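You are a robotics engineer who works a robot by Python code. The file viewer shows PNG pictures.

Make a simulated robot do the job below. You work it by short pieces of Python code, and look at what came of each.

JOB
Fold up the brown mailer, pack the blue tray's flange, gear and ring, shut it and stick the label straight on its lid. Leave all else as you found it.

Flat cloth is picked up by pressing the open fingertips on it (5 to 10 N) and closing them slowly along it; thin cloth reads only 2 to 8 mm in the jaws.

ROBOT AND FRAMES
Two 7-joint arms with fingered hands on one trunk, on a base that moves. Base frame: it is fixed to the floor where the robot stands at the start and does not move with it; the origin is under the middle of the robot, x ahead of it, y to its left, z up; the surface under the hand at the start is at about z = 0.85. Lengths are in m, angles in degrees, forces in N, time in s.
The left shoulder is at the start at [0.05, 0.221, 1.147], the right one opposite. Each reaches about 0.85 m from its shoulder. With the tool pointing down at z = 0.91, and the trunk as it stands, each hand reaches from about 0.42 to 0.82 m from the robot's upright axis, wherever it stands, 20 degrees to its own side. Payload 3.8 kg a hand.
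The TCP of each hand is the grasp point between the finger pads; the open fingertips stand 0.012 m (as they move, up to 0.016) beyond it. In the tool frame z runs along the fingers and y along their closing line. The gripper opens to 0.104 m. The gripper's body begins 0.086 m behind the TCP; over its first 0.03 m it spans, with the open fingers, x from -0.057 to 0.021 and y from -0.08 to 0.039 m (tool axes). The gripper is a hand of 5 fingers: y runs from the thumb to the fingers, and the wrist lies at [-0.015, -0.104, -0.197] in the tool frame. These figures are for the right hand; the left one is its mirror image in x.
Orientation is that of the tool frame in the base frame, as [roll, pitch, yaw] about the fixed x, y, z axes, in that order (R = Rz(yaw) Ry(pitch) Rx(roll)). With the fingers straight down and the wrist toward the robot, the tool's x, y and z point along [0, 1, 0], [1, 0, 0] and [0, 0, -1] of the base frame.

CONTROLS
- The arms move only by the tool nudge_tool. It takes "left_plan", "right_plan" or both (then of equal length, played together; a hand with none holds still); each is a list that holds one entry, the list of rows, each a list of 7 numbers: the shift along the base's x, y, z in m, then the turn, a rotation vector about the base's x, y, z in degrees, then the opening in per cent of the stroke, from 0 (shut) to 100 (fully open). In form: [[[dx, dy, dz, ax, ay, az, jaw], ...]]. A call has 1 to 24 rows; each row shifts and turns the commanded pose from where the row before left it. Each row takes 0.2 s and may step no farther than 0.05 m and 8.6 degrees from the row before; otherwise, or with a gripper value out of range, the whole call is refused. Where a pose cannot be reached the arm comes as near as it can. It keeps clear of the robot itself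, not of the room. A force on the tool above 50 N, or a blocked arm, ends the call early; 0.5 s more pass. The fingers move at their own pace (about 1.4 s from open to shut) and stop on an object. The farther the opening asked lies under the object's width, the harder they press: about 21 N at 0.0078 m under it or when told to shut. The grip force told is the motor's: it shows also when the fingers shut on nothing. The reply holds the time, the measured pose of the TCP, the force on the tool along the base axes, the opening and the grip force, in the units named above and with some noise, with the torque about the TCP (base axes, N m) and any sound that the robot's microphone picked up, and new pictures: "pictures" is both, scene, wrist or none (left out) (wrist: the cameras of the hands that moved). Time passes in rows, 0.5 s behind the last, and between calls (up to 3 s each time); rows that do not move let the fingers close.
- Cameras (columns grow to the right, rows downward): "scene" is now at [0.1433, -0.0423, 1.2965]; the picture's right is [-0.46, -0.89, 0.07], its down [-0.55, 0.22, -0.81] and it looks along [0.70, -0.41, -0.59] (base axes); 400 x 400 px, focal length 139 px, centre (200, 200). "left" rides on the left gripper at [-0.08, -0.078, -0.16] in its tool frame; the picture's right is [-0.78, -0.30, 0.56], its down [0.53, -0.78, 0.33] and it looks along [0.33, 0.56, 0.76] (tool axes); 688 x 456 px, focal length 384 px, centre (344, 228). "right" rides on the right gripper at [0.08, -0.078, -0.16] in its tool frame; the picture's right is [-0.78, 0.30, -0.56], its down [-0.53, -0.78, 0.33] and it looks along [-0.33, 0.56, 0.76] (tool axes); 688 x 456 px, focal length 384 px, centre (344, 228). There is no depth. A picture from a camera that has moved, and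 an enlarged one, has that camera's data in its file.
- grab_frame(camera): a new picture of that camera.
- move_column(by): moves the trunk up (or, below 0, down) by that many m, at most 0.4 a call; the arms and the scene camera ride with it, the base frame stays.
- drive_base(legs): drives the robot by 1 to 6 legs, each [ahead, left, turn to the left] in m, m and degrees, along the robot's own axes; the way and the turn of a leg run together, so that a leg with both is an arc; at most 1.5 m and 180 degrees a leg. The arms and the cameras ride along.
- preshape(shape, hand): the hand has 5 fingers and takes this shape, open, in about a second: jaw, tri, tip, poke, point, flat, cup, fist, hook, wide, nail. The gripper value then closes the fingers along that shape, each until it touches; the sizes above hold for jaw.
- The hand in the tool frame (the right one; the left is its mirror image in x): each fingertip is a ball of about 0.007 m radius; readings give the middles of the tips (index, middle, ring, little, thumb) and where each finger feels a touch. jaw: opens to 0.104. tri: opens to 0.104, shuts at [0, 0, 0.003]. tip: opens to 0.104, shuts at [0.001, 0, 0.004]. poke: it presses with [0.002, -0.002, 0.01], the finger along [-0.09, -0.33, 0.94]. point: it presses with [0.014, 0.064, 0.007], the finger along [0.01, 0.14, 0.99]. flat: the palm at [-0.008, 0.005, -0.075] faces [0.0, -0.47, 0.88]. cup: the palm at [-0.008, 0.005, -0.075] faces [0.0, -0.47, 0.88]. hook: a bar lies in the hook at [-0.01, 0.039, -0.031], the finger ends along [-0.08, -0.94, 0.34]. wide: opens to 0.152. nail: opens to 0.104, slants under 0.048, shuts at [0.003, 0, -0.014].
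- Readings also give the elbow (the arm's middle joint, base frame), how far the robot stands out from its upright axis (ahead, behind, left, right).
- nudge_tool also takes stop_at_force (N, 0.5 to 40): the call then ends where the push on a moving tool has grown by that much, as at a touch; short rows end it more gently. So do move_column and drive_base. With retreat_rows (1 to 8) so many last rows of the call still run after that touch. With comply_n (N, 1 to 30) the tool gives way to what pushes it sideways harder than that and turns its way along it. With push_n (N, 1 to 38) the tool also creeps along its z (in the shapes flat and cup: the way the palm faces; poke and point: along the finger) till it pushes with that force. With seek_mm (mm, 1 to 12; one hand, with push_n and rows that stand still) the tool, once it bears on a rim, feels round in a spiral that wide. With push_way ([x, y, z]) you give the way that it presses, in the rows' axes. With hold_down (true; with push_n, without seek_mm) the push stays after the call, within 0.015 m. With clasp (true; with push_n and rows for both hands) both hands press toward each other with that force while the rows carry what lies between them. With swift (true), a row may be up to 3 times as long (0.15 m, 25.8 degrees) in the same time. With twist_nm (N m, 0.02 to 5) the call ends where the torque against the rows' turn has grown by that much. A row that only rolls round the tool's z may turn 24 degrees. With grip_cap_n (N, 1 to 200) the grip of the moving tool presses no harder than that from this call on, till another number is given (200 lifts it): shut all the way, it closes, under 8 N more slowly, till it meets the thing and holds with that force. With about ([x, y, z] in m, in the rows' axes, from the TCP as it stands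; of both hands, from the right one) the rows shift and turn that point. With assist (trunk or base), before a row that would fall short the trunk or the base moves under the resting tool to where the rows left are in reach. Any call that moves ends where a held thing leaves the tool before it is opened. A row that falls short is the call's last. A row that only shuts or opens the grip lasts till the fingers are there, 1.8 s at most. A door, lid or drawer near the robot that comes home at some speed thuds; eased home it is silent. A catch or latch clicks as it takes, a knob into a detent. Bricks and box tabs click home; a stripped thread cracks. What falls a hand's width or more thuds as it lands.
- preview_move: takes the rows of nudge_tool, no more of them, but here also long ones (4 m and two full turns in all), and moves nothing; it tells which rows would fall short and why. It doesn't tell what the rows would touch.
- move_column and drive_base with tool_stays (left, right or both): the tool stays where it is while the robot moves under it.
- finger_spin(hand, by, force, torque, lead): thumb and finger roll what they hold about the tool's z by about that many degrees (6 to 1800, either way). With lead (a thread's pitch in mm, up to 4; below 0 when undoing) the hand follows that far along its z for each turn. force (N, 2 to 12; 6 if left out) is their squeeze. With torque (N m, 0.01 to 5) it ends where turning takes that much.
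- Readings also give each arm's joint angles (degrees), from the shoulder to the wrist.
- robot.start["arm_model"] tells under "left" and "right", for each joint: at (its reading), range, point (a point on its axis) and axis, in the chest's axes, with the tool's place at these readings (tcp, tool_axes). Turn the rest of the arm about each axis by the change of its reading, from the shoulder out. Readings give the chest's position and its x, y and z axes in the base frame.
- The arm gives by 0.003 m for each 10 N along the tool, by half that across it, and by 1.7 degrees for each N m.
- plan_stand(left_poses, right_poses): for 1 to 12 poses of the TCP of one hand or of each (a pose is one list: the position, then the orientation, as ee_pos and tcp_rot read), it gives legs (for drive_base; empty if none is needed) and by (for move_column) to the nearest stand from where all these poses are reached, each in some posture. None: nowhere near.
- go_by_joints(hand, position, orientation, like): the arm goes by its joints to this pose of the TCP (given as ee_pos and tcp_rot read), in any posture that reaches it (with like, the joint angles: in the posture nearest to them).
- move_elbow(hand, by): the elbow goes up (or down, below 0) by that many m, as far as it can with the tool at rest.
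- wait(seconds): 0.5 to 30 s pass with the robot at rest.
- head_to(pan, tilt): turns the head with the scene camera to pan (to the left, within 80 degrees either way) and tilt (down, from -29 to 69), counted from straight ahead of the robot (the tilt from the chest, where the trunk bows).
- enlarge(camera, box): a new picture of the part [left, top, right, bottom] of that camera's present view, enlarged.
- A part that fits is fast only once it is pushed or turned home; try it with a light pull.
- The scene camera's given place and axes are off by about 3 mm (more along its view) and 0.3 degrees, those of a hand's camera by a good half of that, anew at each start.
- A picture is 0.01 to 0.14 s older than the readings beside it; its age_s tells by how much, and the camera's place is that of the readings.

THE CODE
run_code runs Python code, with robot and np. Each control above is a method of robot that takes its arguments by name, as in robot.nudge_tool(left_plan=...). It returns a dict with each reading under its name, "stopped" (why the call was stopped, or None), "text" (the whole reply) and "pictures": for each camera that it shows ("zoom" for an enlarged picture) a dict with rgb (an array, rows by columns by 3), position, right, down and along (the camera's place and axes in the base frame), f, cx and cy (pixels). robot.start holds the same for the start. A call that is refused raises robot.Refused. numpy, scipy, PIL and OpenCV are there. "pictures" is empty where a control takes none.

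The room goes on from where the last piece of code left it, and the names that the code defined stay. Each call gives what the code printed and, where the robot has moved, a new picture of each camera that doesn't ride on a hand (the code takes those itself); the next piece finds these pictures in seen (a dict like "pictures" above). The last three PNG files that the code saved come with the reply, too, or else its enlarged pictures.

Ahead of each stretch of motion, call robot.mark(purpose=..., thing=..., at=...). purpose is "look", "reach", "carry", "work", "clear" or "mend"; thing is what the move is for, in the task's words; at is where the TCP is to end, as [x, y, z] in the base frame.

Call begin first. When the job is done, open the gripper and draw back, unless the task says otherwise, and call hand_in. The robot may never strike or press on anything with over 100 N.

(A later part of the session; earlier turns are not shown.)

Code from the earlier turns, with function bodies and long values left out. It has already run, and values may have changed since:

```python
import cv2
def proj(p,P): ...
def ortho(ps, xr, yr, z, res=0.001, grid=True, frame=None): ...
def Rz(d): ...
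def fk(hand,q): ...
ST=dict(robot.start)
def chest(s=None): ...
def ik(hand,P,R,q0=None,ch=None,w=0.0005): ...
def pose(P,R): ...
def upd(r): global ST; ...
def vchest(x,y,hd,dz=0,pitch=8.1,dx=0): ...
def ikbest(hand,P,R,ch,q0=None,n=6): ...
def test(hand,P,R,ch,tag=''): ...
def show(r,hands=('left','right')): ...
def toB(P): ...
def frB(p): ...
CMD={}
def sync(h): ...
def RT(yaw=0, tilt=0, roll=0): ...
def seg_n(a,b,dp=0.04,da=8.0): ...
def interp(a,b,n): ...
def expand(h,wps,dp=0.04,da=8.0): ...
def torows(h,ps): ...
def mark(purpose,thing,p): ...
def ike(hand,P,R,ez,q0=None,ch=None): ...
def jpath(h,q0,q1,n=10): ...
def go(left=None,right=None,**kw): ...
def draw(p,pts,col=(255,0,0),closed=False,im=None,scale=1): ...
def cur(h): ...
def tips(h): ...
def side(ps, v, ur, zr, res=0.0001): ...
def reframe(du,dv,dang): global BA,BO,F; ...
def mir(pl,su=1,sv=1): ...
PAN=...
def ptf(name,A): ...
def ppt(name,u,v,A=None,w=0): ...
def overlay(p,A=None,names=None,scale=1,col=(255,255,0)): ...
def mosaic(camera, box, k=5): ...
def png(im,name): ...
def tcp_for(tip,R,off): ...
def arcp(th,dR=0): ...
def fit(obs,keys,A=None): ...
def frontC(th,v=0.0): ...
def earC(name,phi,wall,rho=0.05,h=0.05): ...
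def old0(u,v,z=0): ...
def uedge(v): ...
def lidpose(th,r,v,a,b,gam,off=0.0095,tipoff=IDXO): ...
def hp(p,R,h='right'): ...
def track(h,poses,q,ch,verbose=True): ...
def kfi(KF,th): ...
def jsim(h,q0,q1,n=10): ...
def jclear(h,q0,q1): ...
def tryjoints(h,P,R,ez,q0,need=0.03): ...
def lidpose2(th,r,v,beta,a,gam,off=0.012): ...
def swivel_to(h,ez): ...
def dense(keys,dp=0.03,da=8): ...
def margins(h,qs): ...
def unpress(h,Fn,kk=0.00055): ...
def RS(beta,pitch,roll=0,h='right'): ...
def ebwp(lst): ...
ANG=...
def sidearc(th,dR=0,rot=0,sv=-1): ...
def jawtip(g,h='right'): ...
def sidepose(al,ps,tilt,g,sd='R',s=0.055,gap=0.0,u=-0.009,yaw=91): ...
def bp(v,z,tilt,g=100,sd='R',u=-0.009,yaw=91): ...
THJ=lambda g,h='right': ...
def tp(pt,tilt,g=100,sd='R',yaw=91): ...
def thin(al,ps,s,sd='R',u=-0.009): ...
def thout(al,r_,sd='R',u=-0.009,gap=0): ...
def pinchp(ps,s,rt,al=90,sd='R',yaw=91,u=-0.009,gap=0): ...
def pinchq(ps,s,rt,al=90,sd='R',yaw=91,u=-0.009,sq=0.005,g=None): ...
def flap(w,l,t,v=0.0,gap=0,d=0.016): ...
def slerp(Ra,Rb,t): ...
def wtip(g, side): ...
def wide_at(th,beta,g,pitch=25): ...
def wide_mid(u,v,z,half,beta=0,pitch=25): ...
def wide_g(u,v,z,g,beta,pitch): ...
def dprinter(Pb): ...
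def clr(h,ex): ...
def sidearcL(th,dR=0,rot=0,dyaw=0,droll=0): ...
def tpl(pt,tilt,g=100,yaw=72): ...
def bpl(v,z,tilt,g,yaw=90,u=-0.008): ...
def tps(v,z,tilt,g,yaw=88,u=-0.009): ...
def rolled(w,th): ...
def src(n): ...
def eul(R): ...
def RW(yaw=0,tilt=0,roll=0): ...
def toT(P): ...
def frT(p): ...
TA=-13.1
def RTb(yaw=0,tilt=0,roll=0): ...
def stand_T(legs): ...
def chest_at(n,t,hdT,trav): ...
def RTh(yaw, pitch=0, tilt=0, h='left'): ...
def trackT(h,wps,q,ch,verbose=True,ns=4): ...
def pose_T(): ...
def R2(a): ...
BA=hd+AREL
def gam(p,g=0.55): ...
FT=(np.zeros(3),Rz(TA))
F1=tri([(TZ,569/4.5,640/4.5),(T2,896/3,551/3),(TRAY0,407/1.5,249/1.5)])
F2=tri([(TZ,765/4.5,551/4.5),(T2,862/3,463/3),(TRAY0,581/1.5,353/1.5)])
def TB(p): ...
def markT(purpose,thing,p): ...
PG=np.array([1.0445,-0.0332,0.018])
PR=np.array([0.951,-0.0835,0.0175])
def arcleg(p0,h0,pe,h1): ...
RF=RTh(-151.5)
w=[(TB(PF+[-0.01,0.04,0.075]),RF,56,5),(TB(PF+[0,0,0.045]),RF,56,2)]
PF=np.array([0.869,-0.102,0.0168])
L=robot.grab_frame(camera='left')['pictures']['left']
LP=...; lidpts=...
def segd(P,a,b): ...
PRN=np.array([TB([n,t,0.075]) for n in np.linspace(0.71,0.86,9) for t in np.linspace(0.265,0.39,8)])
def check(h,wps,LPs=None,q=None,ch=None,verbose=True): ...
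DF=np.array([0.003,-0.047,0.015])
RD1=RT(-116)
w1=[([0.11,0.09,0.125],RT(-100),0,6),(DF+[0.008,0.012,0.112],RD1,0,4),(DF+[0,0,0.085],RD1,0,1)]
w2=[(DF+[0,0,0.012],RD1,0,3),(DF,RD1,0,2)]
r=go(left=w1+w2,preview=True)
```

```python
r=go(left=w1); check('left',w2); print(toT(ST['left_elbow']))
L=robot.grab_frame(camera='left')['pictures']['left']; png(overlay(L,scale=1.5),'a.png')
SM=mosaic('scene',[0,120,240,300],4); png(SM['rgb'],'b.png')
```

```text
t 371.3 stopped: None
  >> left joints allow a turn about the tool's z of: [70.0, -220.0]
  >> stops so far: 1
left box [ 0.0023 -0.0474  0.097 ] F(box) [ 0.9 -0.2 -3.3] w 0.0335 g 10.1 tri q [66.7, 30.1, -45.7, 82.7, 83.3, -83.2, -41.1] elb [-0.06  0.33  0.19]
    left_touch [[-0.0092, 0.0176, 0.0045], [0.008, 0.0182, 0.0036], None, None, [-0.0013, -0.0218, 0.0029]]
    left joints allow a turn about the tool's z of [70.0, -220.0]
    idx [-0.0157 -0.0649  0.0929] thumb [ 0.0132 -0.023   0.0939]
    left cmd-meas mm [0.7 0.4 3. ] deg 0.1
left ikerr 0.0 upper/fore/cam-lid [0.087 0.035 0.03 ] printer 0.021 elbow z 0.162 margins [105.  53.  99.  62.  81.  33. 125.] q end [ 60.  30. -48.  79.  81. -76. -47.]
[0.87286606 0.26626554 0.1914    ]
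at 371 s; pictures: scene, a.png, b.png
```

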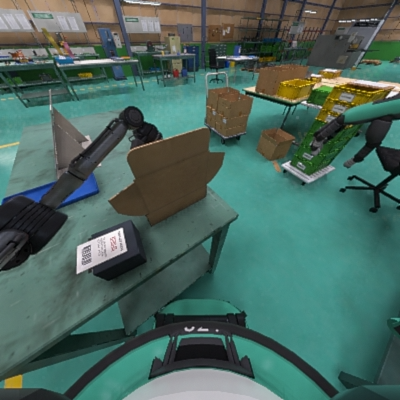

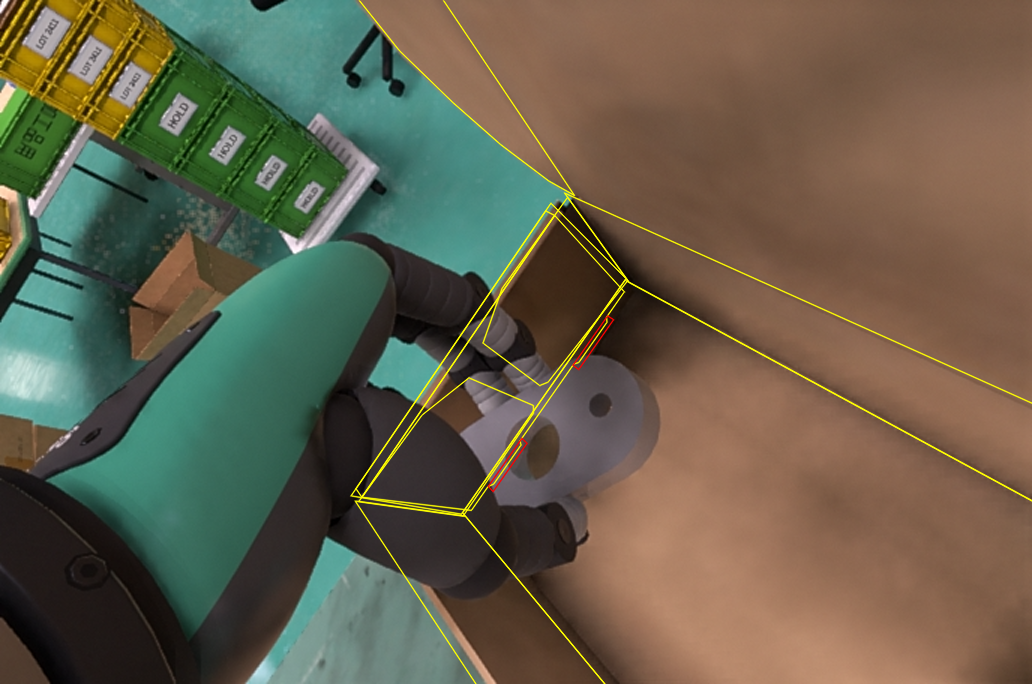

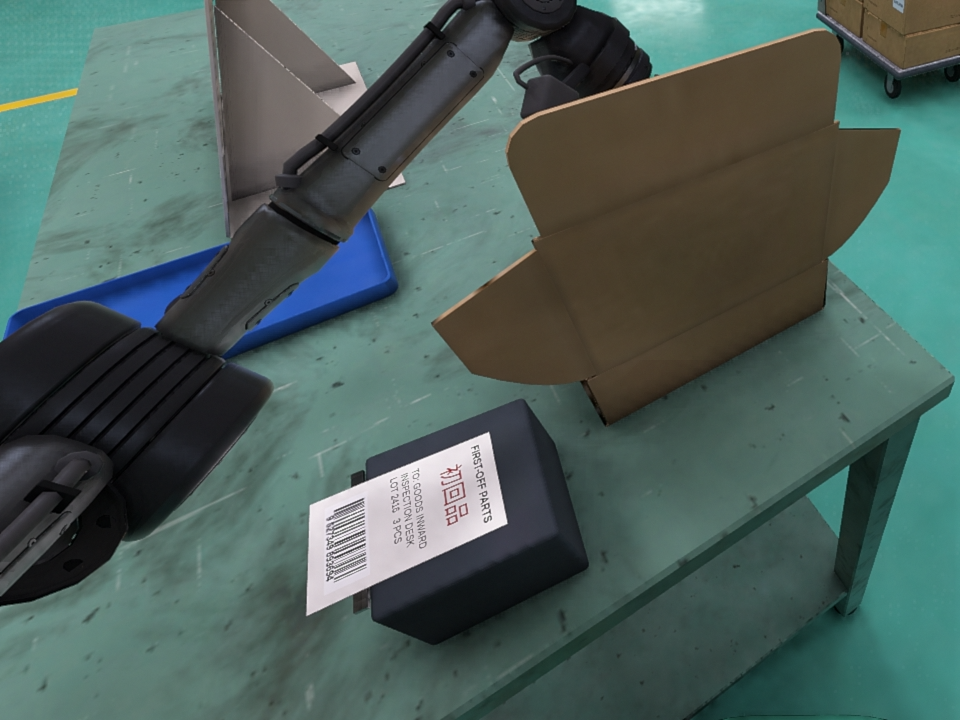

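```python
r=robot.move_elbow(hand='left',by=0.05); show(r,['left']); print(toT(ST['left_elbow']))
DF=np.array([0.003,-0.047,0.0165])
w2=[(DF+[0,0,0.012],RD1,0,3),(DF,RD1,0,2)]
check('left',w2)
r=go(left=w2); print(toT(ST['left_elbow']))
```

```text
t 372.4 stopped: None
  >> stops so far: 1
left box [ 0.0012 -0.0477  0.0975] F(box) [-0.2 -0.1 -2.8] w 0.033 g 10.0 tri q [80.1, 37.6, -66.9, 82.9, 98.4, -71.2, -41.2] elb [-0.04  0.35  0.25]
    left_touch [[-0.0091, 0.0179, 0.0033], [0.009, 0.0179, 0.0041], None, None, [0.0007, -0.0227, 0.0028]]
    idx [-0.0168 -0.0652  0.0935] thumb [ 0.0135 -0.0243  0.0945]
[0.89426052 0.24845101 0.2457    ]
left ikerr 0.0 upper/fore/cam-lid [0.108 0.054 0.031] printer 0.075 elbow z 0.214 margins [ 92.  60.  78.  62.  66.  45. 125.] q end [ 73.  37. -69.  79.  96. -65. -47.]
t 373.8 stopped: None
  >> left joints allow a turn about the tool's z of: [70.0, -220.0]
  >> stops so far: 1
left box [ 0.0011 -0.0465  0.0144] F(box) [-0.1  1.4  0.4] w 0.0331 g 9.8 tri q [72.2, 36.4, -68.1, 80.0, 95.0, -65.1, -46.5] elb [-0.05  0.35  0.21]
    left_touch [[-0.0087, 0.0181, 0.0043], [0.009, 0.0182, 0.004], None, None, [0.0, -0.0219, 0.0034]]
    left joints allow a turn about the tool's z of [70.0, -220.0]
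    idx [-0.0169 -0.064   0.0103] thumb [ 0.0134 -0.023   0.0115]
    left cmd-meas mm [ 1.9 -0.5  2.1] deg 0.1
[0.89124423 0.25832431 0.2085    ]
at 374 s; pictures: scene
```

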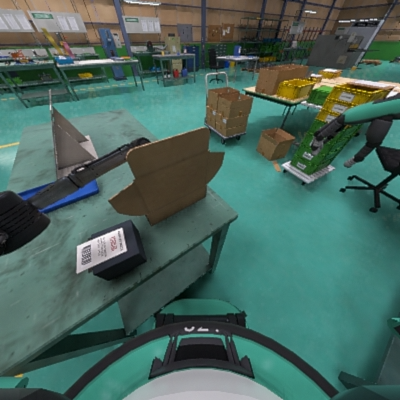

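```python
PG=np.array([1.043,-0.0345,0.0175]); RG=RTh(-160)
mark('clear','flange',DF+[0.005,0.01,0.1])
w=[(None,None,50,1),(DF+[0,0,0.05],RD1,50,2),(DF+[0.006,0.012,0.10],RD1,50,2)]
r=go(left=w,quiet=True); print(r['stopped'],ST['left_contact_force'])
L=robot.grab_frame(camera='left')['pictures']['left']; png(overlay(L,scale=1.3),'a.png')
markT('reach','gear',PG)
w=[([0.07,0.09,0.125],RT(-103),62,4),(TB(PG+[-0.04,0.025,0.085]),RG,62,8),(TB(PG+[0,0,0.045]),RG,62,2)]
check('left',w+[(TB(PG),RG,62)])
r=go(left=w+[(TB(PG),RG,62)],preview=True)
if 'every row is in reach' in r['text']:
    r=go(left=w)
    L=robot.grab_frame(camera='left')['pictures']['left']
    png(cv2.resize(np.asarray(L['rgb']).astype('uint8'),None,fx=1.5,fy=1.5,interpolation=cv2.INTER_CUBIC),'b.png'); png(ortho([L],(0.88,1.13),(-0.17,0.04),0.867,0.0003,0.01,frame=FT),'c.png')
```

```text
None [0.3, 0.0, -0.1]
left ikerr 0.0 upper/fore/cam-lid [0.145 0.106 0.057] printer 0.121 elbow z 0.25 margins [91. 56. 84. 35. 37. 37. 88.] q end [ 63.  77. -61.  37. 127. -74. -84.]
18 rows; preview: every row is in reach
left fingertips at the last pose, as now bent (base frame): [[0.974, -0.264, 0.862], [0.975, -0.282, 0.862], [1.017, -0.293, 0.922], [1.02, -0.305, 0.928], [1.041, -0.265, 0.863]]
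t 380.0 stopped: None
  >> left joints allow a turn about the tool's z of: [10.0, -190.0]
  >> stops so far: 1
left box [0.2395 0.4962 0.0603] F(box) [-0.5  0.3 -0.3] w 0.0635 g 0.0 tri q [66.6, 80.2, -60.0, 42.2, 123.7, -77.3, -79.4] elb [-0.11  0.55  0.28]
    left joints allow a turn about the tool's z of [10.0, -190.0]
    idx [0.244  0.4567 0.057 ] thumb [0.2268 0.5337 0.0571]
    left cmd-meas mm [2.  1.7 2.2] deg 0.5
at 380 s; pictures: scene, a.png, b.png, c.png
```

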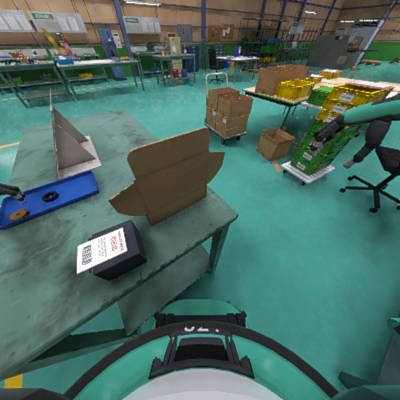

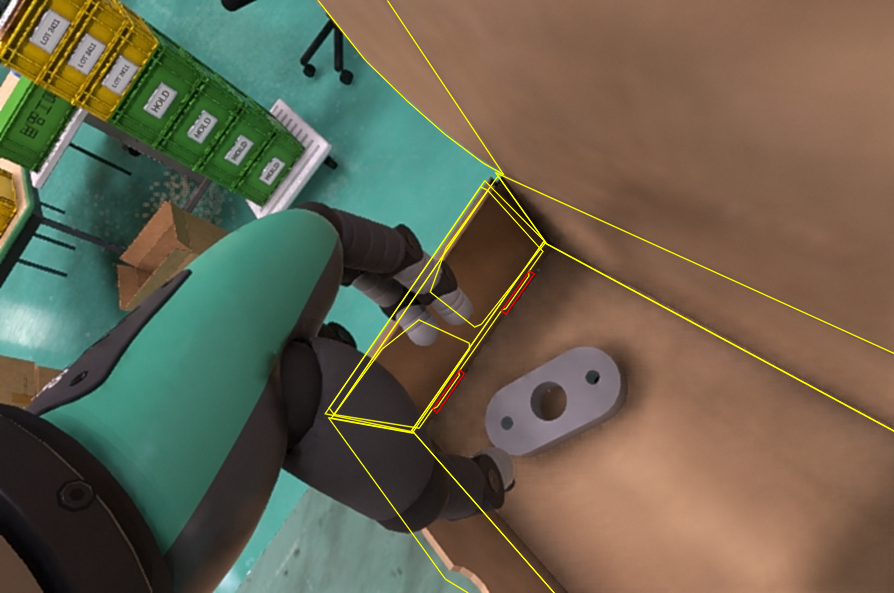

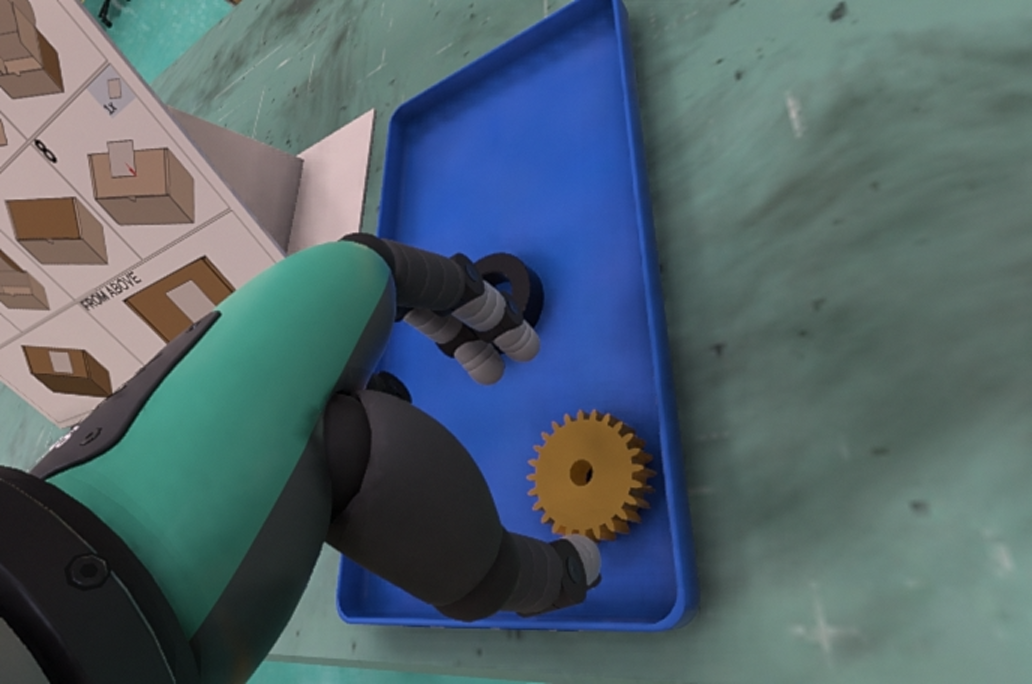

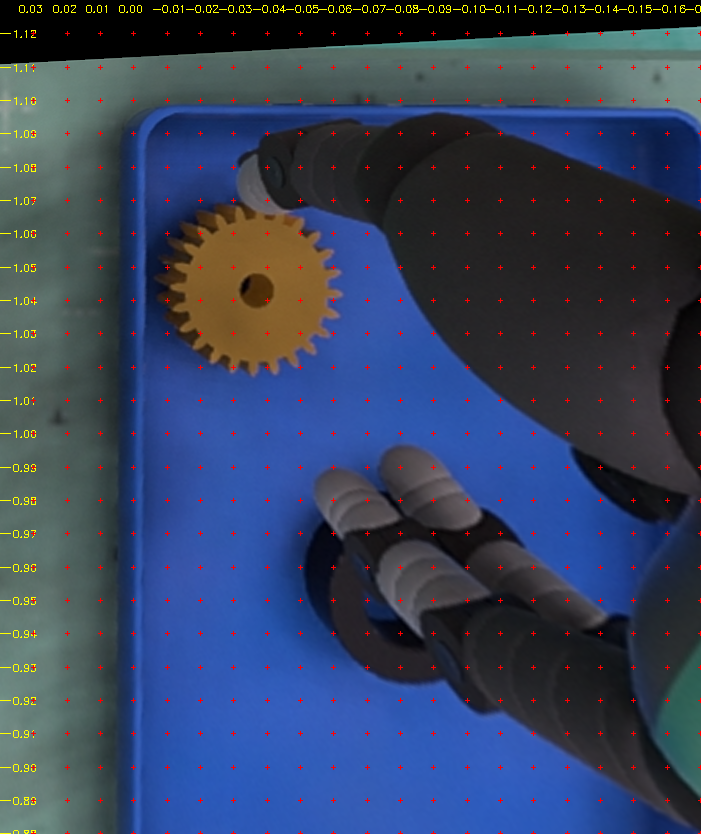

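```python
E1=mosaic('left',[0,0,200,300],4); EAS1=E1
png(cv2.rotate(gam(E1,0.8),cv2.ROTATE_90_CLOCKWISE),'a.png')
```

```text
at 380 s; pictures: a.png
```

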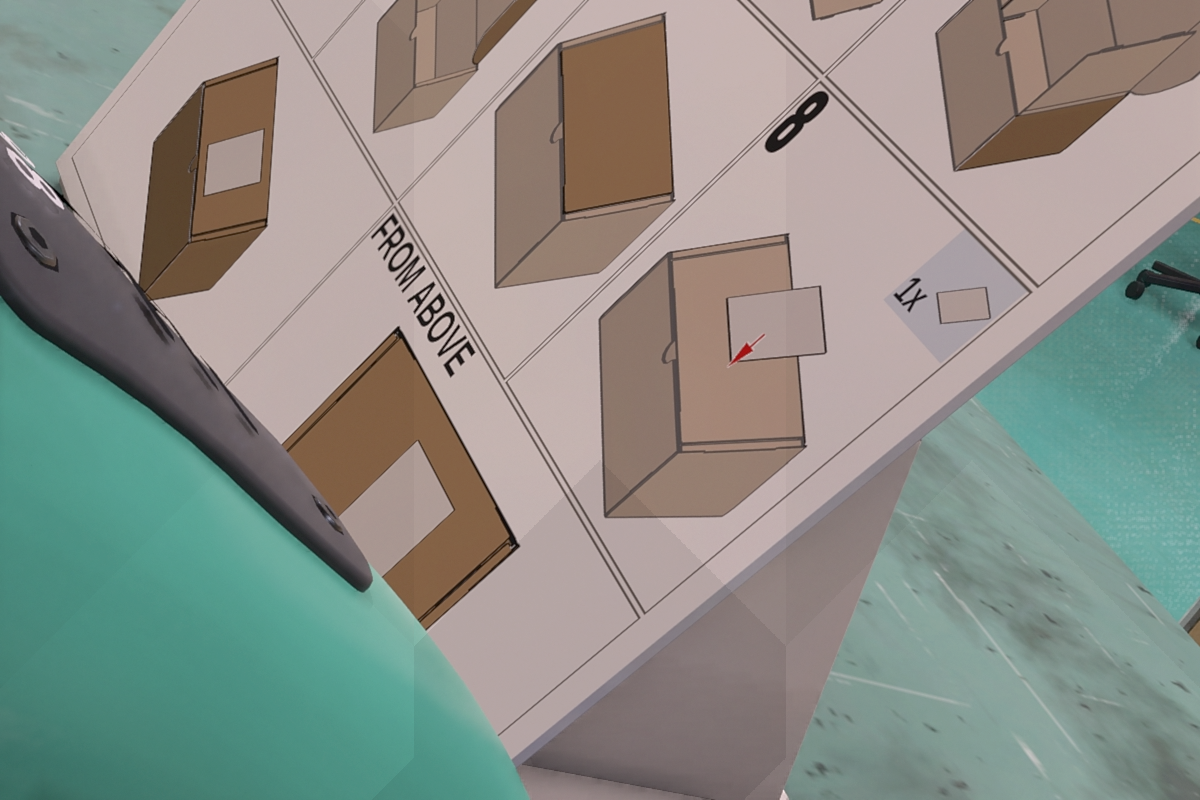

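```python
PG=np.array([1.043,-0.0368,0.0175])
markT('reach','gear',PG)
r=go(left=[(TB(PG+[0,0,0.012]),RG,62,2),(TB(PG),RG,62,2),(None,None,0,1),(None,None,0,1)],grip_cap_n=10)
print(toT(ST['left_ee_pos']))
DG=np.array([0.018,0.021,0.0172]); RD2=RT(-130)
mark('carry','gear',DG)
w0=[(TB(PG+[-0.003,0.003,0.035]),RG,0,2),(TB(PG+[-0.05,0.035,0.09]),RTh(-165),0,2)]
w1=[([0.09,0.14,0.125],RT(-112),0,8),(DG+[0.008,0.015,0.112],RD2,0,4),(DG+[0,0,0.085],RD2,0,1)]
w2=[(DG+[0,0,0.012],RD2,0,3),(DG,RD2,0,2)]
check('left',w0+w1+w2)
if 0.04<ST['left_grip_width']<0.056:
    r=go(left=w0+w1)
    L=robot.grab_frame(camera='left')['pictures']['left']; png(overlay(L,scale=1.5),'a.png'); check('left',w2)
```

```text
t 382.5 stopped: None
  >> left joints allow a turn about the tool's z of: [0.0, -50.0]
  >> stops so far: 1
left box [0.2414 0.4984 0.0163] F(box) [ 0.1 -0.3  0.6] w 0.0449 g 10.1 tri q [61.9, 76.2, -59.8, 36.8, 126.4, -74.5, -84.4] elb [-0.1   0.54  0.26]
    left_mean force [-0.44, -0.29, 1.41]
    left_touch [[-0.0073, 0.023, 0.0086], [0.0088, 0.0204, 0.0042], None, None, [0.0005, -0.0293, 0.0033]]
    left joints allow a turn about the tool's z of [0.0, -50.0]
    idx [0.2417 0.4719 0.0125] thumb [0.2296 0.5324 0.0131]
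    left cmd-meas mm [ 2.3 -0.5  1.2] deg 0.4
[ 1.04347328 -0.03449307  0.0163    ]
left ikerr 0.0 upper/fore/cam-lid [0.138 0.086 0.072] printer 0.089 elbow z 0.216 margins [90. 58. 81. 37. 39. 30. 90.] q end [ 71.  43. -66.  80. 104. -75. -66.]
t 386.6 stopped: None
  >> left joints allow a turn about the tool's z of: [110.0, -220.0]
  >> stops so far: 1
left box [0.0173 0.0199 0.0989] F(box) [ 0.4 -0.6 -1.9] w 0.042 g 10.4 tri q [78.6, 44.5, -64.3, 83.5, 106.7, -81.1, -59.0] elb [-0.04  0.38  0.25]
    left_touch [[-0.0074, 0.0201, 0.0041], [0.0078, 0.0224, 0.0038], None, None, [0.0005, -0.0279, 0.003]]
    left joints allow a turn about the tool's z of [110.0, -220.0]
    idx [-0.0054  0.0062  0.0948] thumb [0.0391 0.0443 0.0962]
    left cmd-meas mm [0.7 1.1 3.3] deg 0.5
left ikerr 0.0 upper/fore/cam-lid [0.139 0.087 0.072] printer 0.09 elbow z 0.217 margins [ 93.  67.  80.  61.  58.  36. 106.] q end [ 71.  44. -67.  81. 104. -74. -66.]
at 387 s; pictures: scene, a.png
```

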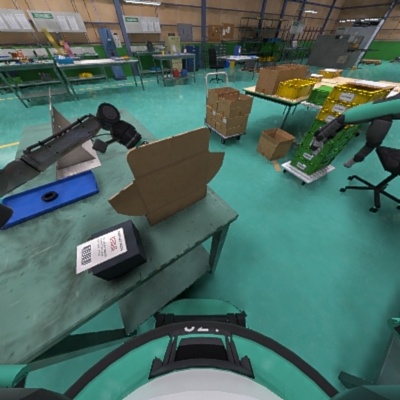

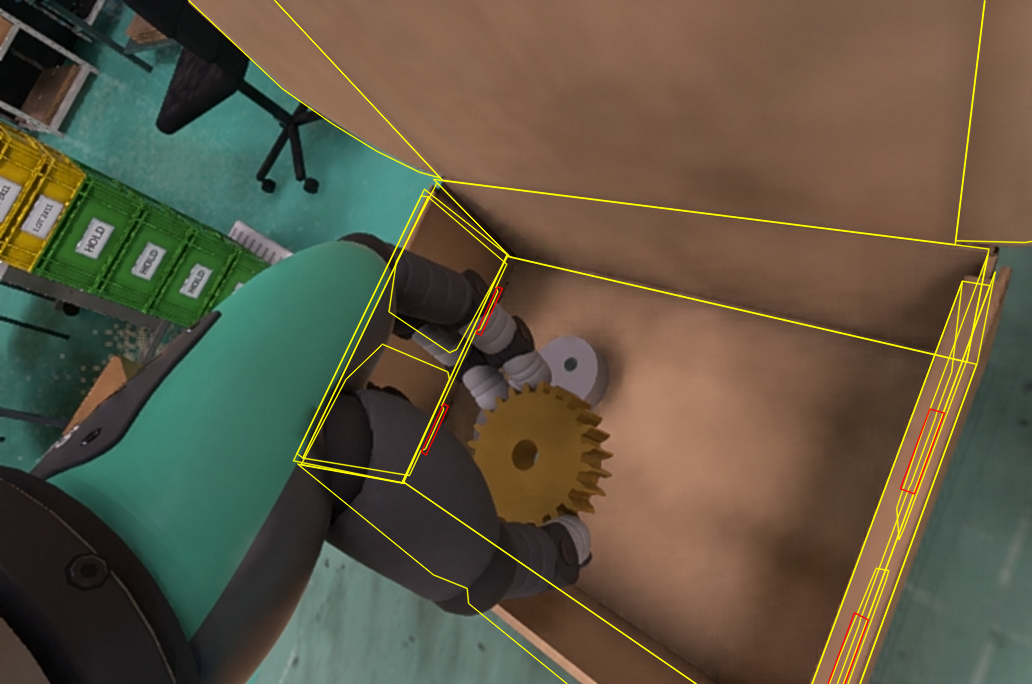

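```python
DG=np.array([0.018,0.021,0.0165])
r=go(left=[(DG+[0,0,0.012],RD2,0,3),(DG,RD2,0,2)])
if ST['left_contact_force'][2]<-1.0:
    r=go(left=[(DG-[0,0,0.002],RD2,0,1)])
PR=np.array([0.9495,-0.0865,0.0175]); RR=RTh(-150)
mark('clear','gear',DG+[0.005,0.01,0.1])
r=go(left=[(None,None,57,1),(DG+[0,0,0.05],RD2,57,2),(DG+[0.006,0.012,0.10],RD2,57,2)],quiet=True); print(r['stopped'],ST['left_contact_force'])
L=robot.grab_frame(camera='left')['pictures']['left']; png(overlay(L,scale=1.3),'a.png')
markT('reach','ring',PR)
w=[([0.08,0.13,0.125],RT(-108),66,4),(TB(PR+[-0.025,0.03,0.085]),RR,66,7),(TB(PR+[0,0,0.045]),RR,66,2)]
check('left',w+[(TB(PR),RR,66)])
r=go(left=w+[(TB(PR),RR,66)],preview=True)
if 'every row is in reach' in r['text']:
    r=go(left=w)
    L=robot.grab_frame(camera='left')['pictures']['left']
    png(cv2.resize(np.asarray(L['rgb']).astype('uint8'),None,fx=1.5,fy=1.5,interpolation=cv2.INTER_CUBIC),'b.png'); png(ortho([L],(0.88,1.03),(-0.17,0.0),0.866,0.00025,0.01,frame=FT),'c.png')
```

```text
t 387.9 stopped: None
  >> left joints allow a turn about the tool's z of: [110.0, -220.0]
  >> stops so far: 1
left box [0.0185 0.0196 0.0151] F(box) [-0.2  1.6 -1.4] w 0.0414 g 9.7 tri q [70.5, 42.9, -65.5, 79.8, 103.4, -75.1, -66.1] elb [-0.05  0.38  0.21]
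    left_touch [[-0.007, 0.0198, 0.0045], [0.0075, 0.0209, 0.0045], None, None, [0.001, -0.0274, 0.0028]]
    left joints allow a turn about the tool's z of [110.0, -220.0]
    idx [-0.0043  0.0061  0.0111] thumb [0.0415 0.0444 0.0123]
    left cmd-meas mm [-0.5  1.4  1.4] deg 0.1
t 388.3 stopped: None
  >> left joints allow a turn about the tool's z of: [110.0, -220.0]
  >> stops so far: 1
left box [0.0184 0.0197 0.015 ] F(box) [-0.1  1.5  2.7] w 0.0414 g 10.4 tri q [70.5, 42.9, -65.5, 79.8, 103.4, -75.1, -66.2] elb [-0.05  0.38  0.21]
    left_touch [[-0.0077, 0.0204, 0.0063], [0.0076, 0.0209, 0.0035], None, None, [0.0007, -0.0282, 0.0031]]
    left joints allow a turn about the tool's z of [110.0, -220.0]
    idx [-0.0044  0.0062  0.011 ] thumb [0.0414 0.0445 0.0121]
    left cmd-meas mm [-0.4  1.3 -0.5] deg 0.2
None [0.1, -0.1, -0.2]
left ikerr 0.0 upper/fore/cam-lid [0.167 0.134 0.107] printer 0.133 elbow z 0.248 margins [ 94.  67.  88.  36.  53.  32. 107.] q end [ 67.  66. -55.  38. 111. -66. -65.]
16 rows; preview: every row is in reach
left fingertips at the last pose, as now bent (base frame): [[0.866, -0.301, 0.861], [0.871, -0.318, 0.861], [0.918, -0.321, 0.921], [0.922, -0.331, 0.927], [0.94, -0.288, 0.862]]
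t 394.3 stopped: None
  >> left joints allow a turn about the tool's z of: [10.0, -150.0]
  >> stops so far: 1
left box [0.2925 0.4026 0.0602] F(box) [ 0.2 -0.1 -0.2] w 0.0691 g 0.0 tri q [71.2, 68.5, -53.9, 41.3, 107.0, -70.4, -60.6] elb [-0.07  0.5   0.26]
    left joints allow a turn about the tool's z of [10.0, -150.0]
    idx [0.3054 0.3623 0.0561] thumb [0.2725 0.4394 0.0575]
    left cmd-meas mm [0.5 1.5 2.3] deg 0.5
at 394 s; pictures: scene, a.png, b.png, c.png
```

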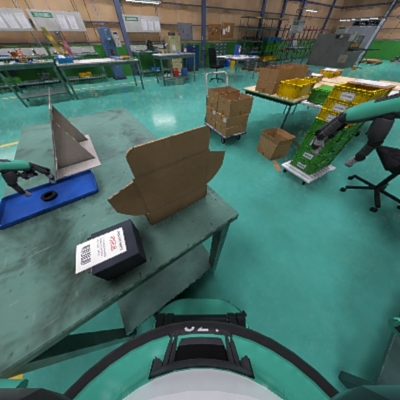

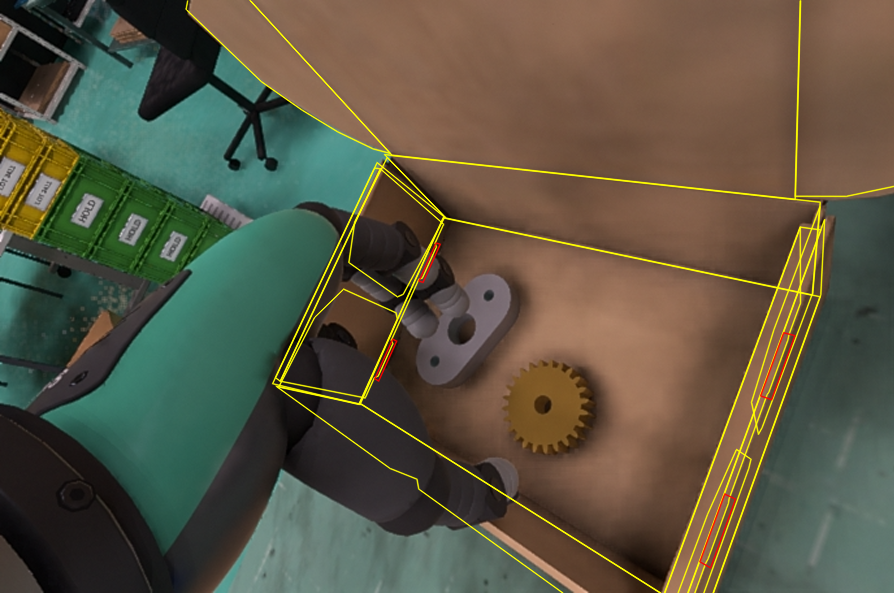

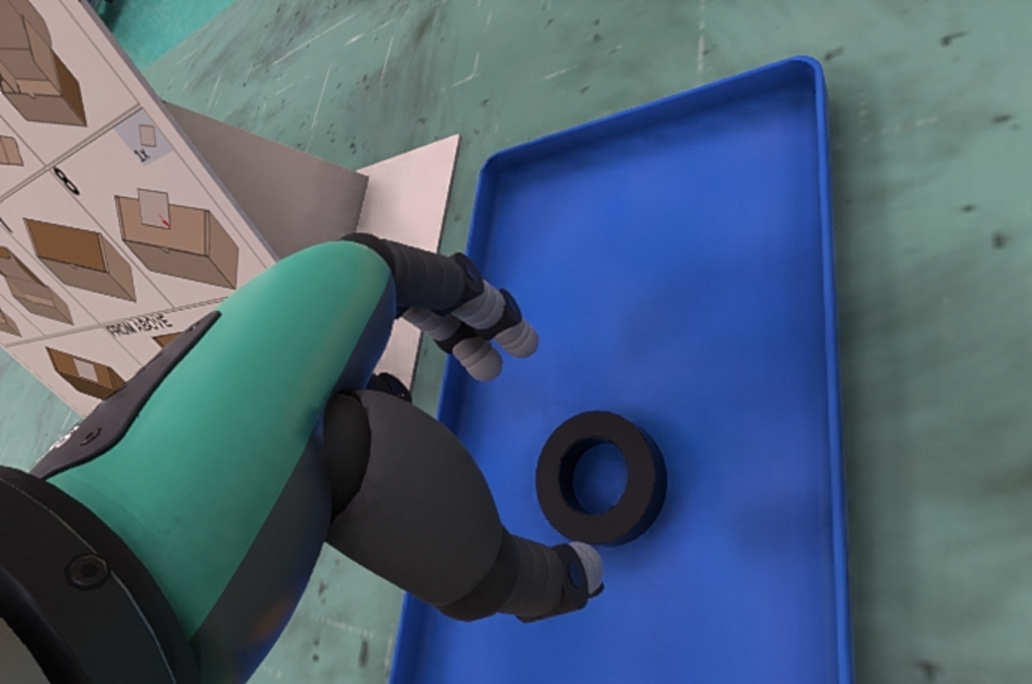

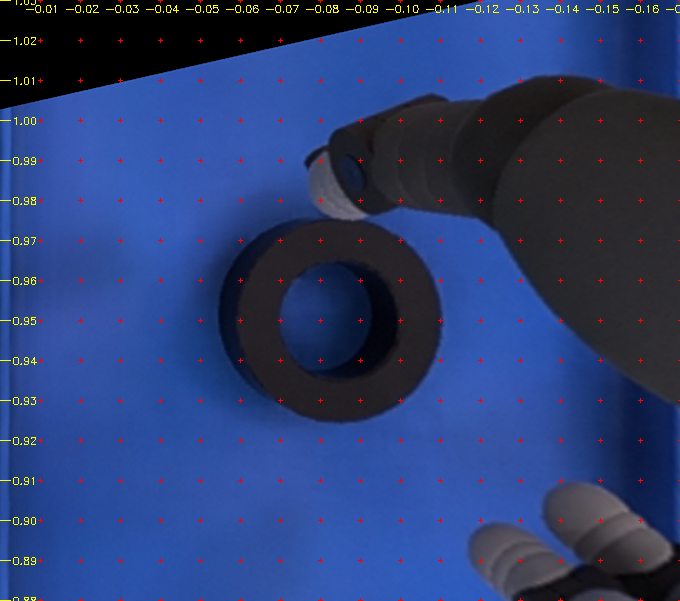

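```python
PR=np.array([0.951,-0.085,0.0175])
markT('reach','ring',PR)
r=go(left=[(TB(PR+[0,0,0.012]),RR,66,2),(TB(PR),RR,66,2),(None,None,0,1),(None,None,0,1)],grip_cap_n=8)
zp=toT(ST['left_ee_pos'])[2]
DR=np.array([-0.021,0.063,zp-0.0002]); RD3=RT(-141)
mark('carry','ring',DR)
w0=[(TB(PR+[-0.003,0.005,0.035]),RR,0,2),(TB(PR+[-0.04,0.05,0.09]),RTh(-160),0,2)]
w1=[([0.06,0.14,0.125],RT(-120),0,8),(DR+[0.008,0.008,0.112],RD3,0,3),(DR+[0,0,0.085],RD3,0,1)]
w2=[(DR+[0,0,0.012],RD3,0,3),(DR,RD3,0,2)]
res,qs=check('left',w0+w1+w2)
if 0.04<ST['left_grip_width']<0.056 and res[:,:5].min()>-0.001:
    r=go(left=w0+w1)
    L=robot.grab_frame(camera='left')['pictures']['left']; png(overlay(L,scale=1.5),'a.png')
    if ST['left_grip_width']>0.04 and not r['stopped']: r=go(left=w2)
```

```text
t 396.9 stopped: None
  >> left joints allow a turn about the tool's z of: [0.0, -150.0]
  >> stops so far: 1
left box [0.2911 0.4022 0.0161] F(box) [ 1.4 -1.3  2.4] w 0.0463 g 2.7 tri q [67.4, 66.6, -56.4, 38.2, 111.9, -65.9, -65.1] elb [-0.08  0.49  0.25]
    left_mean force [-0.72, -0.35, 2.58]
    left_touch [[-0.0121, 0.026, 0.0108], None, None, None, None]
    left joints allow a turn about the tool's z of [0.0, -150.0]
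    idx [0.2963 0.3751 0.0109] thumb [0.274  0.4336 0.0132]
    left cmd-meas mm [0.4 3.5 1.4] deg 0.2
left ikerr 0.0 upper/fore/cam-lid [0.165 0.082 0.054] printer 0.094 elbow z 0.213 margins [ 93.  67.  82.  39.  50.  26. 100.] q end [ 67.  50. -65.  91. 106. -79. -72.]
t 400.8 stopped: None
  >> left joints allow a turn about the tool's z of: [120.0, -230.0]
  >> stops so far: 1
left box [-0.0236  0.0589  0.0998] F(box) [-0.2 -0.8 -1. ] w 0.041 g 7.2 tri q [74.0, 50.1, -60.9, 93.7, 109.5, -85.9, -64.9] elb [-0.05  0.42  0.24]
    left_touch [[-0.0063, 0.0194, 0.0035], [0.0078, 0.0213, 0.0034], None, None, [0.0008, -0.0283, 0.0029]]
    left joints allow a turn about the tool's z of [120.0, -230.0]
    idx [-0.0482  0.0515  0.0954] thumb [0.0025 0.0798 0.096 ]
    left cmd-meas mm [2.6 4.1 1.1] deg 0.2
t 402.2 stopped: None
  >> left joints allow a turn about the tool's z of: [120.0, -210.0]
  >> stops so far: 1
left box [-0.0227  0.0618  0.0156] F(box) [0.1 1.6 2.9] w 0.0407 g 7.6 tri q [65.7, 49.3, -62.9, 91.0, 105.0, -79.4, -71.6] elb [-0.06  0.42  0.21]
    left_touch [[-0.0071, 0.0202, 0.0045], [0.0082, 0.0204, 0.0035], None, None, [0.0014, -0.0287, 0.0036]]
    left joints allow a turn about the tool's z of [120.0, -210.0]
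    idx [-0.0472  0.0546  0.0118] thumb [0.0034 0.0827 0.0119]
    left cmd-meas mm [1.7 1.2 0.3] deg 0.0
at 402 s; pictures: scene, a.png
```

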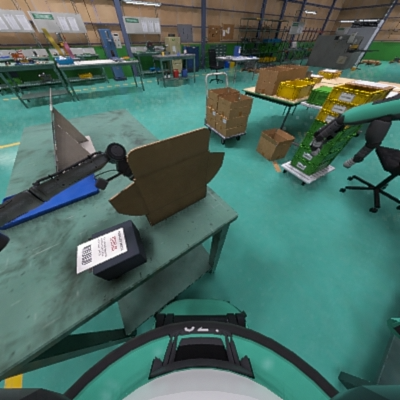

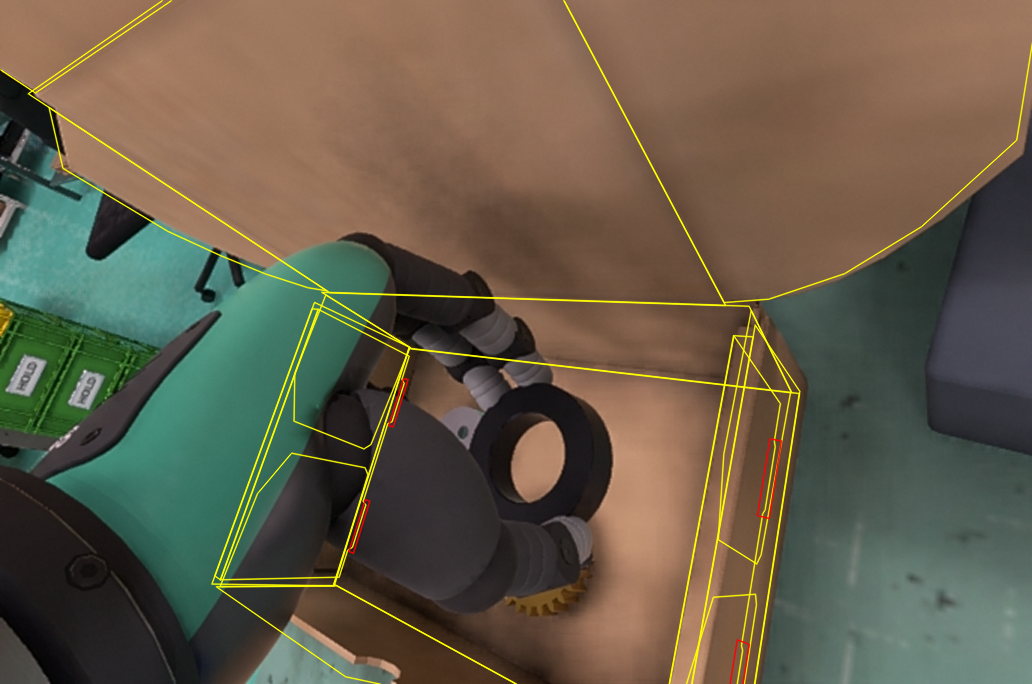

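```python
HU,HZ=-0.0845,0.078
def sd(x): return np.sin(np.radians(x))
def cd(x): return np.cos(np.radians(x))
def RB(R): return Rz(BA).T@R
def ttip(lam,phi,l=0.072,v=0): return np.array([HU+0.149*sd(lam)+l*sd(lam+phi),v,HZ+0.149*cd(lam)+l*cd(lam+phi)])
FLT=np.array([-0.008,0.104,-0.021]); FN=np.array([0,-0.47,0.883]); FD=np.array([0,0.883,0.47])
def flatpose(lam,phi,psi,v=-0.02,s=0.015,gap=0.0,yaw=0):
    R=RT(yaw,psi-118); c=FLT-s*FD+(0.008+gap)*FN
    return tcp_for(ttip(lam,phi,v=v),R,c),R
PT=np.array([0.014,0.063,0.0]); PD=np.array([0.01,0.14,0.99])
def mir(x,h): return np.array(x)*([1,1,1] if h=='right' else [-1,1,1])
def wedge(lam,phi,h,a=0.105,d=0.0675):
    sg=-1 if h=='right' else 1
    return np.array([HU+a*sd(lam)+d*sd(phi)*cd(lam),sg*(0.1105+d*cd(phi)),HZ+a*cd(lam)-d*sd(phi)*sd(lam)])
def wingpose(lam,phi,gam_,tilt,h,s=0.018,gap=0.0,a=0.105):
    sg=-1 if h=='right' else 1
    R=RT(-sg*gam_,tilt); f=RB(R)@mir(PD,h); n=np.cross(f,[sd(lam),0,cd(lam)]); n/=np.linalg.norm(n); n*=np.sign(n[1]*sg)
    return tcp_for(wedge(lam,phi,h,a)+n*(0.008+gap),R,mir(PT-s*PD,h)),R
def lidpt(e,a,v,w=0): return np.array([HU+a*cd(e)-w*sd(e),v,HZ+a*sd(e)+w*cd(e)])
def seqs():
    A_=[flatpose(-6,0,95,gap=0.03)]+[flatpose(l,p,s_) for l,p,s_ in((-6,0,95),(0,30,100),(0,60,108),(0,90,120),(0,130,141))]
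    B_={h:[wingpose(l,p,g,-32,h) for l,p,g in((-6,0,-25),(-1,30,-12),(0,60,3),(0,98,22),(25,98,22),(46,98,22))] for h in('left','right')}
    CL=[(tcp_for(lidpt(e,0.125,0.05,0.008),RT(-25,-e*0.75),mir(PT,'left')),RT(-25,-e*0.75)) for e in(50,27,0)]
    CR=[(tcp_for([u,-0.045,z],RT(y,0),PT),RT(y,0)) for u,z,y in((0.11,0.13,65),(0.07,0.095,75))]
    return A_,B_,CL,CR
A_,B_,CL,CR=seqs()
def runseq(h,poses,q,ch,ns=3):
    qs=[];errs=[];els=[]; prev=None
    for p,R in poses:
        steps=[(p,R)] if prev is None else [(prev[0]+(p-prev[0])*k/ns,slerp(prev[1],R,k/ns)) for k in range(1,ns+1)]
        for pp,RR_ in steps:
            q,e,a,pts=ik(h,frB(pp),RR_,q,ch,w=0.003); qs.append(q); errs.append(e); els.append(toB(pts[3]))
        prev=(p,R)
    return np.array(qs),np.array(errs),np.array(els)
for D in(0.54,0.60):
  for trav in(0.01,0.08,0.16):
    ch=chest_at(0.541,0.204+D,-89.7,trav); print('D',D,'trav',trav)
    for nm,h,ps,q0 in(('A','right',A_,ST['right_joint angles']),('B','right',B_['right'],ST['right_joint angles']),('CR','right',CR,ST['right_joint angles']),('CL','left',CL,ST['right_joint angles']*np.array([1,1,1,1,1,1,1]))):
        qs,er,el=runseq(h,ps,np.array(q0),ch); print('  ',nm,'err',er.max().round(4),'min',qs.min(0).round(0),'max',qs.max(0).round(0),'elbz',el[:,2].min().round(2))
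```

```text
D 0.54 trav 0.01
   A err 0.0031 min [ 101.   27.  -81.  106.   52. -113.   76.] max [112.  32. -75. 142.  83. -98. 104.] elbz 0.33
   B err 0.0269 min [  22.   24.  -46.  121.  -44. -113.   40.] max [ 27.  62. -26. 142.  23. -38.  55.] elbz 0.05
   CR err 0.0001 min [ 68.  20. -37.  62.  71. -87. -48.] max [ 74.  22. -37.  67.  75. -85. -39.] elbz 0.19
   CL err 0.0001 min [ 12.  20. -26. 110.  18. -93.  12.] max [ 42.  26. -16. 138.  31. -56.  14.] elbz 0.05
D 0.54 trav 0.08
   A err 0.0022 min [  84.   27.  -86.  104.   30. -113.   72.] max [ 91.  33. -74. 142.  71. -95.  99.] elbz 0.35
   B err 0.0001 min [  17.   44.  -52.  108.  -32. -101.   56.] max [ 31.  64. -43. 142.   7. -27.  75.] elbz 0.17
   CR err 0.0002 min [ 62.  16. -38.  50.  69. -80. -58.] max [ 67.  18. -38.  53.  73. -77. -48.] elbz 0.26
   CL err 0.0001 min [  1.  13. -22. 102.  19. -84.   1.] max [ 30.  18. -15. 127.  22. -44.   3.] elbz 0.1
D 0.54 trav 0.16
   A err 0.0001 min [  32.   10.  -65.   97.  -14. -111.   48.] max [ 42.  25. -43. 138.  29. -98.  64.] elbz 0.24
   B err 0.0001 min [  9.  42. -58.  89. -37. -90.  69.] max [ 28.  57. -52. 127.  -9. -17.  84.] elbz 0.24
   CR err 0.0025 min [ 67.   2. -34.  11.  68. -69. -82.] max [ 69.   3. -33.  15.  70. -66. -70.] elbz 0.38
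   CL err 0.0001 min [ -6.   5. -17.  88.  16. -71. -16.] max [ 21.  11. -13. 112.  26. -32.  -8.] elbz 0.18
D 0.6 trav 0.01
   A err 0.0002 min [  90.   20.  -71.   92.   37. -113.   63.] max [  96.   30.  -63.  136.   69. -101.   85.] elbz 0.28
   B err 0.0001 min [  34.   40.  -46.  108.  -20. -108.   37.] max [ 41.  57. -35. 141.  28. -35.  66.] elbz 0.11
   CR err 0.0008 min [ 82.   6. -35.  22.  68. -85. -63.] max [ 90.  10. -35.  33.  70. -80. -58.] elbz 0.25
   CL err 0.0001 min [ 23.  17. -28.  95.  22. -87.   8.] max [ 51.  25. -19. 125.  32. -54.  11.] elbz 0.05
D 0.6 trav 0.08
   A err 0.0001 min [  53.   10.  -58.   89.    2. -113.   49.] max [  65.   22.  -44.  134.   44. -104.   62.] elbz 0.21
   B err 0.0001 min [ 22.  39. -52.  95. -27. -96.  45.] max [ 39.  56. -43. 132.  16. -24.  72.] elbz 0.16
   CR err 0.0113 min [ 80.   2. -34.  11.  67. -73. -78.] max [ 83.   2. -33.  12.  68. -69. -67.] elbz 0.34
   CL err 0.0001 min [ 12.  11. -24.  86.  22. -78.  -0.] max [ 40.  18. -17. 115.  25. -43.   1.] elbz 0.11
D 0.6 trav 0.16
   A err 0.0001 min [  33.    6.  -58.   81.  -10. -105.   42.] max [ 49.  24. -42. 128.  29. -91.  60.] elbz 0.25
   B err 0.0001 min [ 15.  35. -61.  74. -32. -85.  60.] max [ 36.  50. -50. 117.   0. -11.  81.] elbz 0.23
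   CR err 0.0317 min [ 68.   2. -33.  11.  67. -61. -83.] max [ 70.   2. -32.  11.  68. -57. -72.] elbz 0.39
   CL err 0.0001 min [  6.   4. -19.  69.  20. -65. -16.] max [ 34.  11. -15.  99.  29. -30.  -9.] elbz 0.19
at 402 s; pictures: none, as the robot has not moved
```

```python
DR=cur('left'); ex=np.array([0.045,0.24,0.14])
mark('clear','ring',ex)
w0=[(None,None,58,1),(DR+[0,0,0.05],RD3,58,2),(DR+[0.012,0.008,0.10],RD3,58,2)]
w1=[([0.02,0.15,0.14],RT(-105),58,4),(ex,RT(-50),58,7)]
res,qs=check('left',w0+w1)
r=go(left=w0,quiet=True); print(r['stopped'],ST['left_contact_force'])
L=robot.grab_frame(camera='left')['pictures']['left']; png(overlay(L,scale=1.3),'a.png'); LPACK=L
r=go(left=w1)
mark('reach','mailer lid',[-0.19,-0.02,0.35])
r=robot.move_column(by=0.13); show(r); sync('left'); sync('right')
p0,h0=pose_T(); bt=toT(frB([-0.53,0,0])); leg=arcleg(p0,h0,bt[:2],BA-TA); print(leg,bt)
r=robot.drive_base(legs=[leg]); show(r); print(pose_T(),ST['trunk travel left (down, up)']); sync('left'); sync('right')
SM=mosaic('scene',[120,140,290,260],6); png(overlay(SM,scale=1.2),'b.png')
```

```text
left ikerr 0.0 upper/fore/cam-lid [0.164 0.082 0.054] printer 0.092 elbow z 0.21 margins [ 96.  44.  84.  15.  54.  26. 100.] q end [ 67. 103. -57. 129.  86. -53.  18.]
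None [1.0, -0.7, -0.7]
t 407.6 stopped: None
  >> left joints allow a turn about the tool's z of: [190.0, -80.0]
  >> stops so far: 1
left box [0.0437 0.2388 0.1381] F(box) [-0.6  0.8 -0.2] w 0.0607 g 0.0 tri q [65.9, 102.2, -56.1, 129.4, 85.7, -52.8, 18.7] elb [-0.18  0.61  0.34]
    left joints allow a turn about the tool's z of [190.0, -80.0]
    idx [0.0605 0.2054 0.134 ] thumb [0.0191 0.2681 0.135 ]
    left cmd-meas mm [1.3 1.2 1.9] deg 0.3
t 409.8 stopped: None
  >> stops so far: 1
left box [0.0445 0.2383 0.2665] F(box) [-0.2  0.6  0. ] w 0.0607 g 0.0 tri q [40.8, 96.6, -38.1, 123.6, 83.9, -53.2, 18.8] elb [-0.18  0.61  0.47]
    idx [0.0612 0.2049 0.2624] thumb [0.0199 0.2676 0.2634]
right box [-0.3253 -0.3187  0.3718] F(box) [-0.1  0.3 -0.2] w 0.0561 g 0.0 jaw q [44.0, 63.7, -8.6, 104.4, 89.6, -94.1, -15.8] elb [-0.67 -0.26  0.37]
    idx [-0.2907 -0.3079  0.3679] thumb [-0.3603 -0.3231  0.3686]
[0.03, -0.2108, 35.69] [0.54125375 0.73445084 0.        ]
t 412.0 stopped: None
  >> stops so far: 1
left box [-0.1109  0.3427  0.2672] F(box) [-0.1  1.2 -0.5] w 0.0607 g 0.2 tri q [40.9, 96.5, -38.0, 123.6, 83.9, -53.4, 18.9] elb [-0.51  0.52  0.47]
    idx [-0.0777  0.3256  0.2631] thumb [-0.148   0.3519  0.2641]
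right box [-0.0826 -0.3251  0.3741] F(box) [0.5 0.2 0.3] w 0.0561 g 0.1 jaw q [44.2, 63.7, -8.7, 104.3, 89.6, -94.3, -15.7] elb [-0.4  -0.48  0.37]
    idx [-0.0609 -0.2962  0.3702] thumb [-0.1084 -0.3492  0.371 ]
(array([0.54139665, 0.73678231]), -89.4) [-0.366, 0.091]
at 412 s; pictures: scene, a.png, b.png
```

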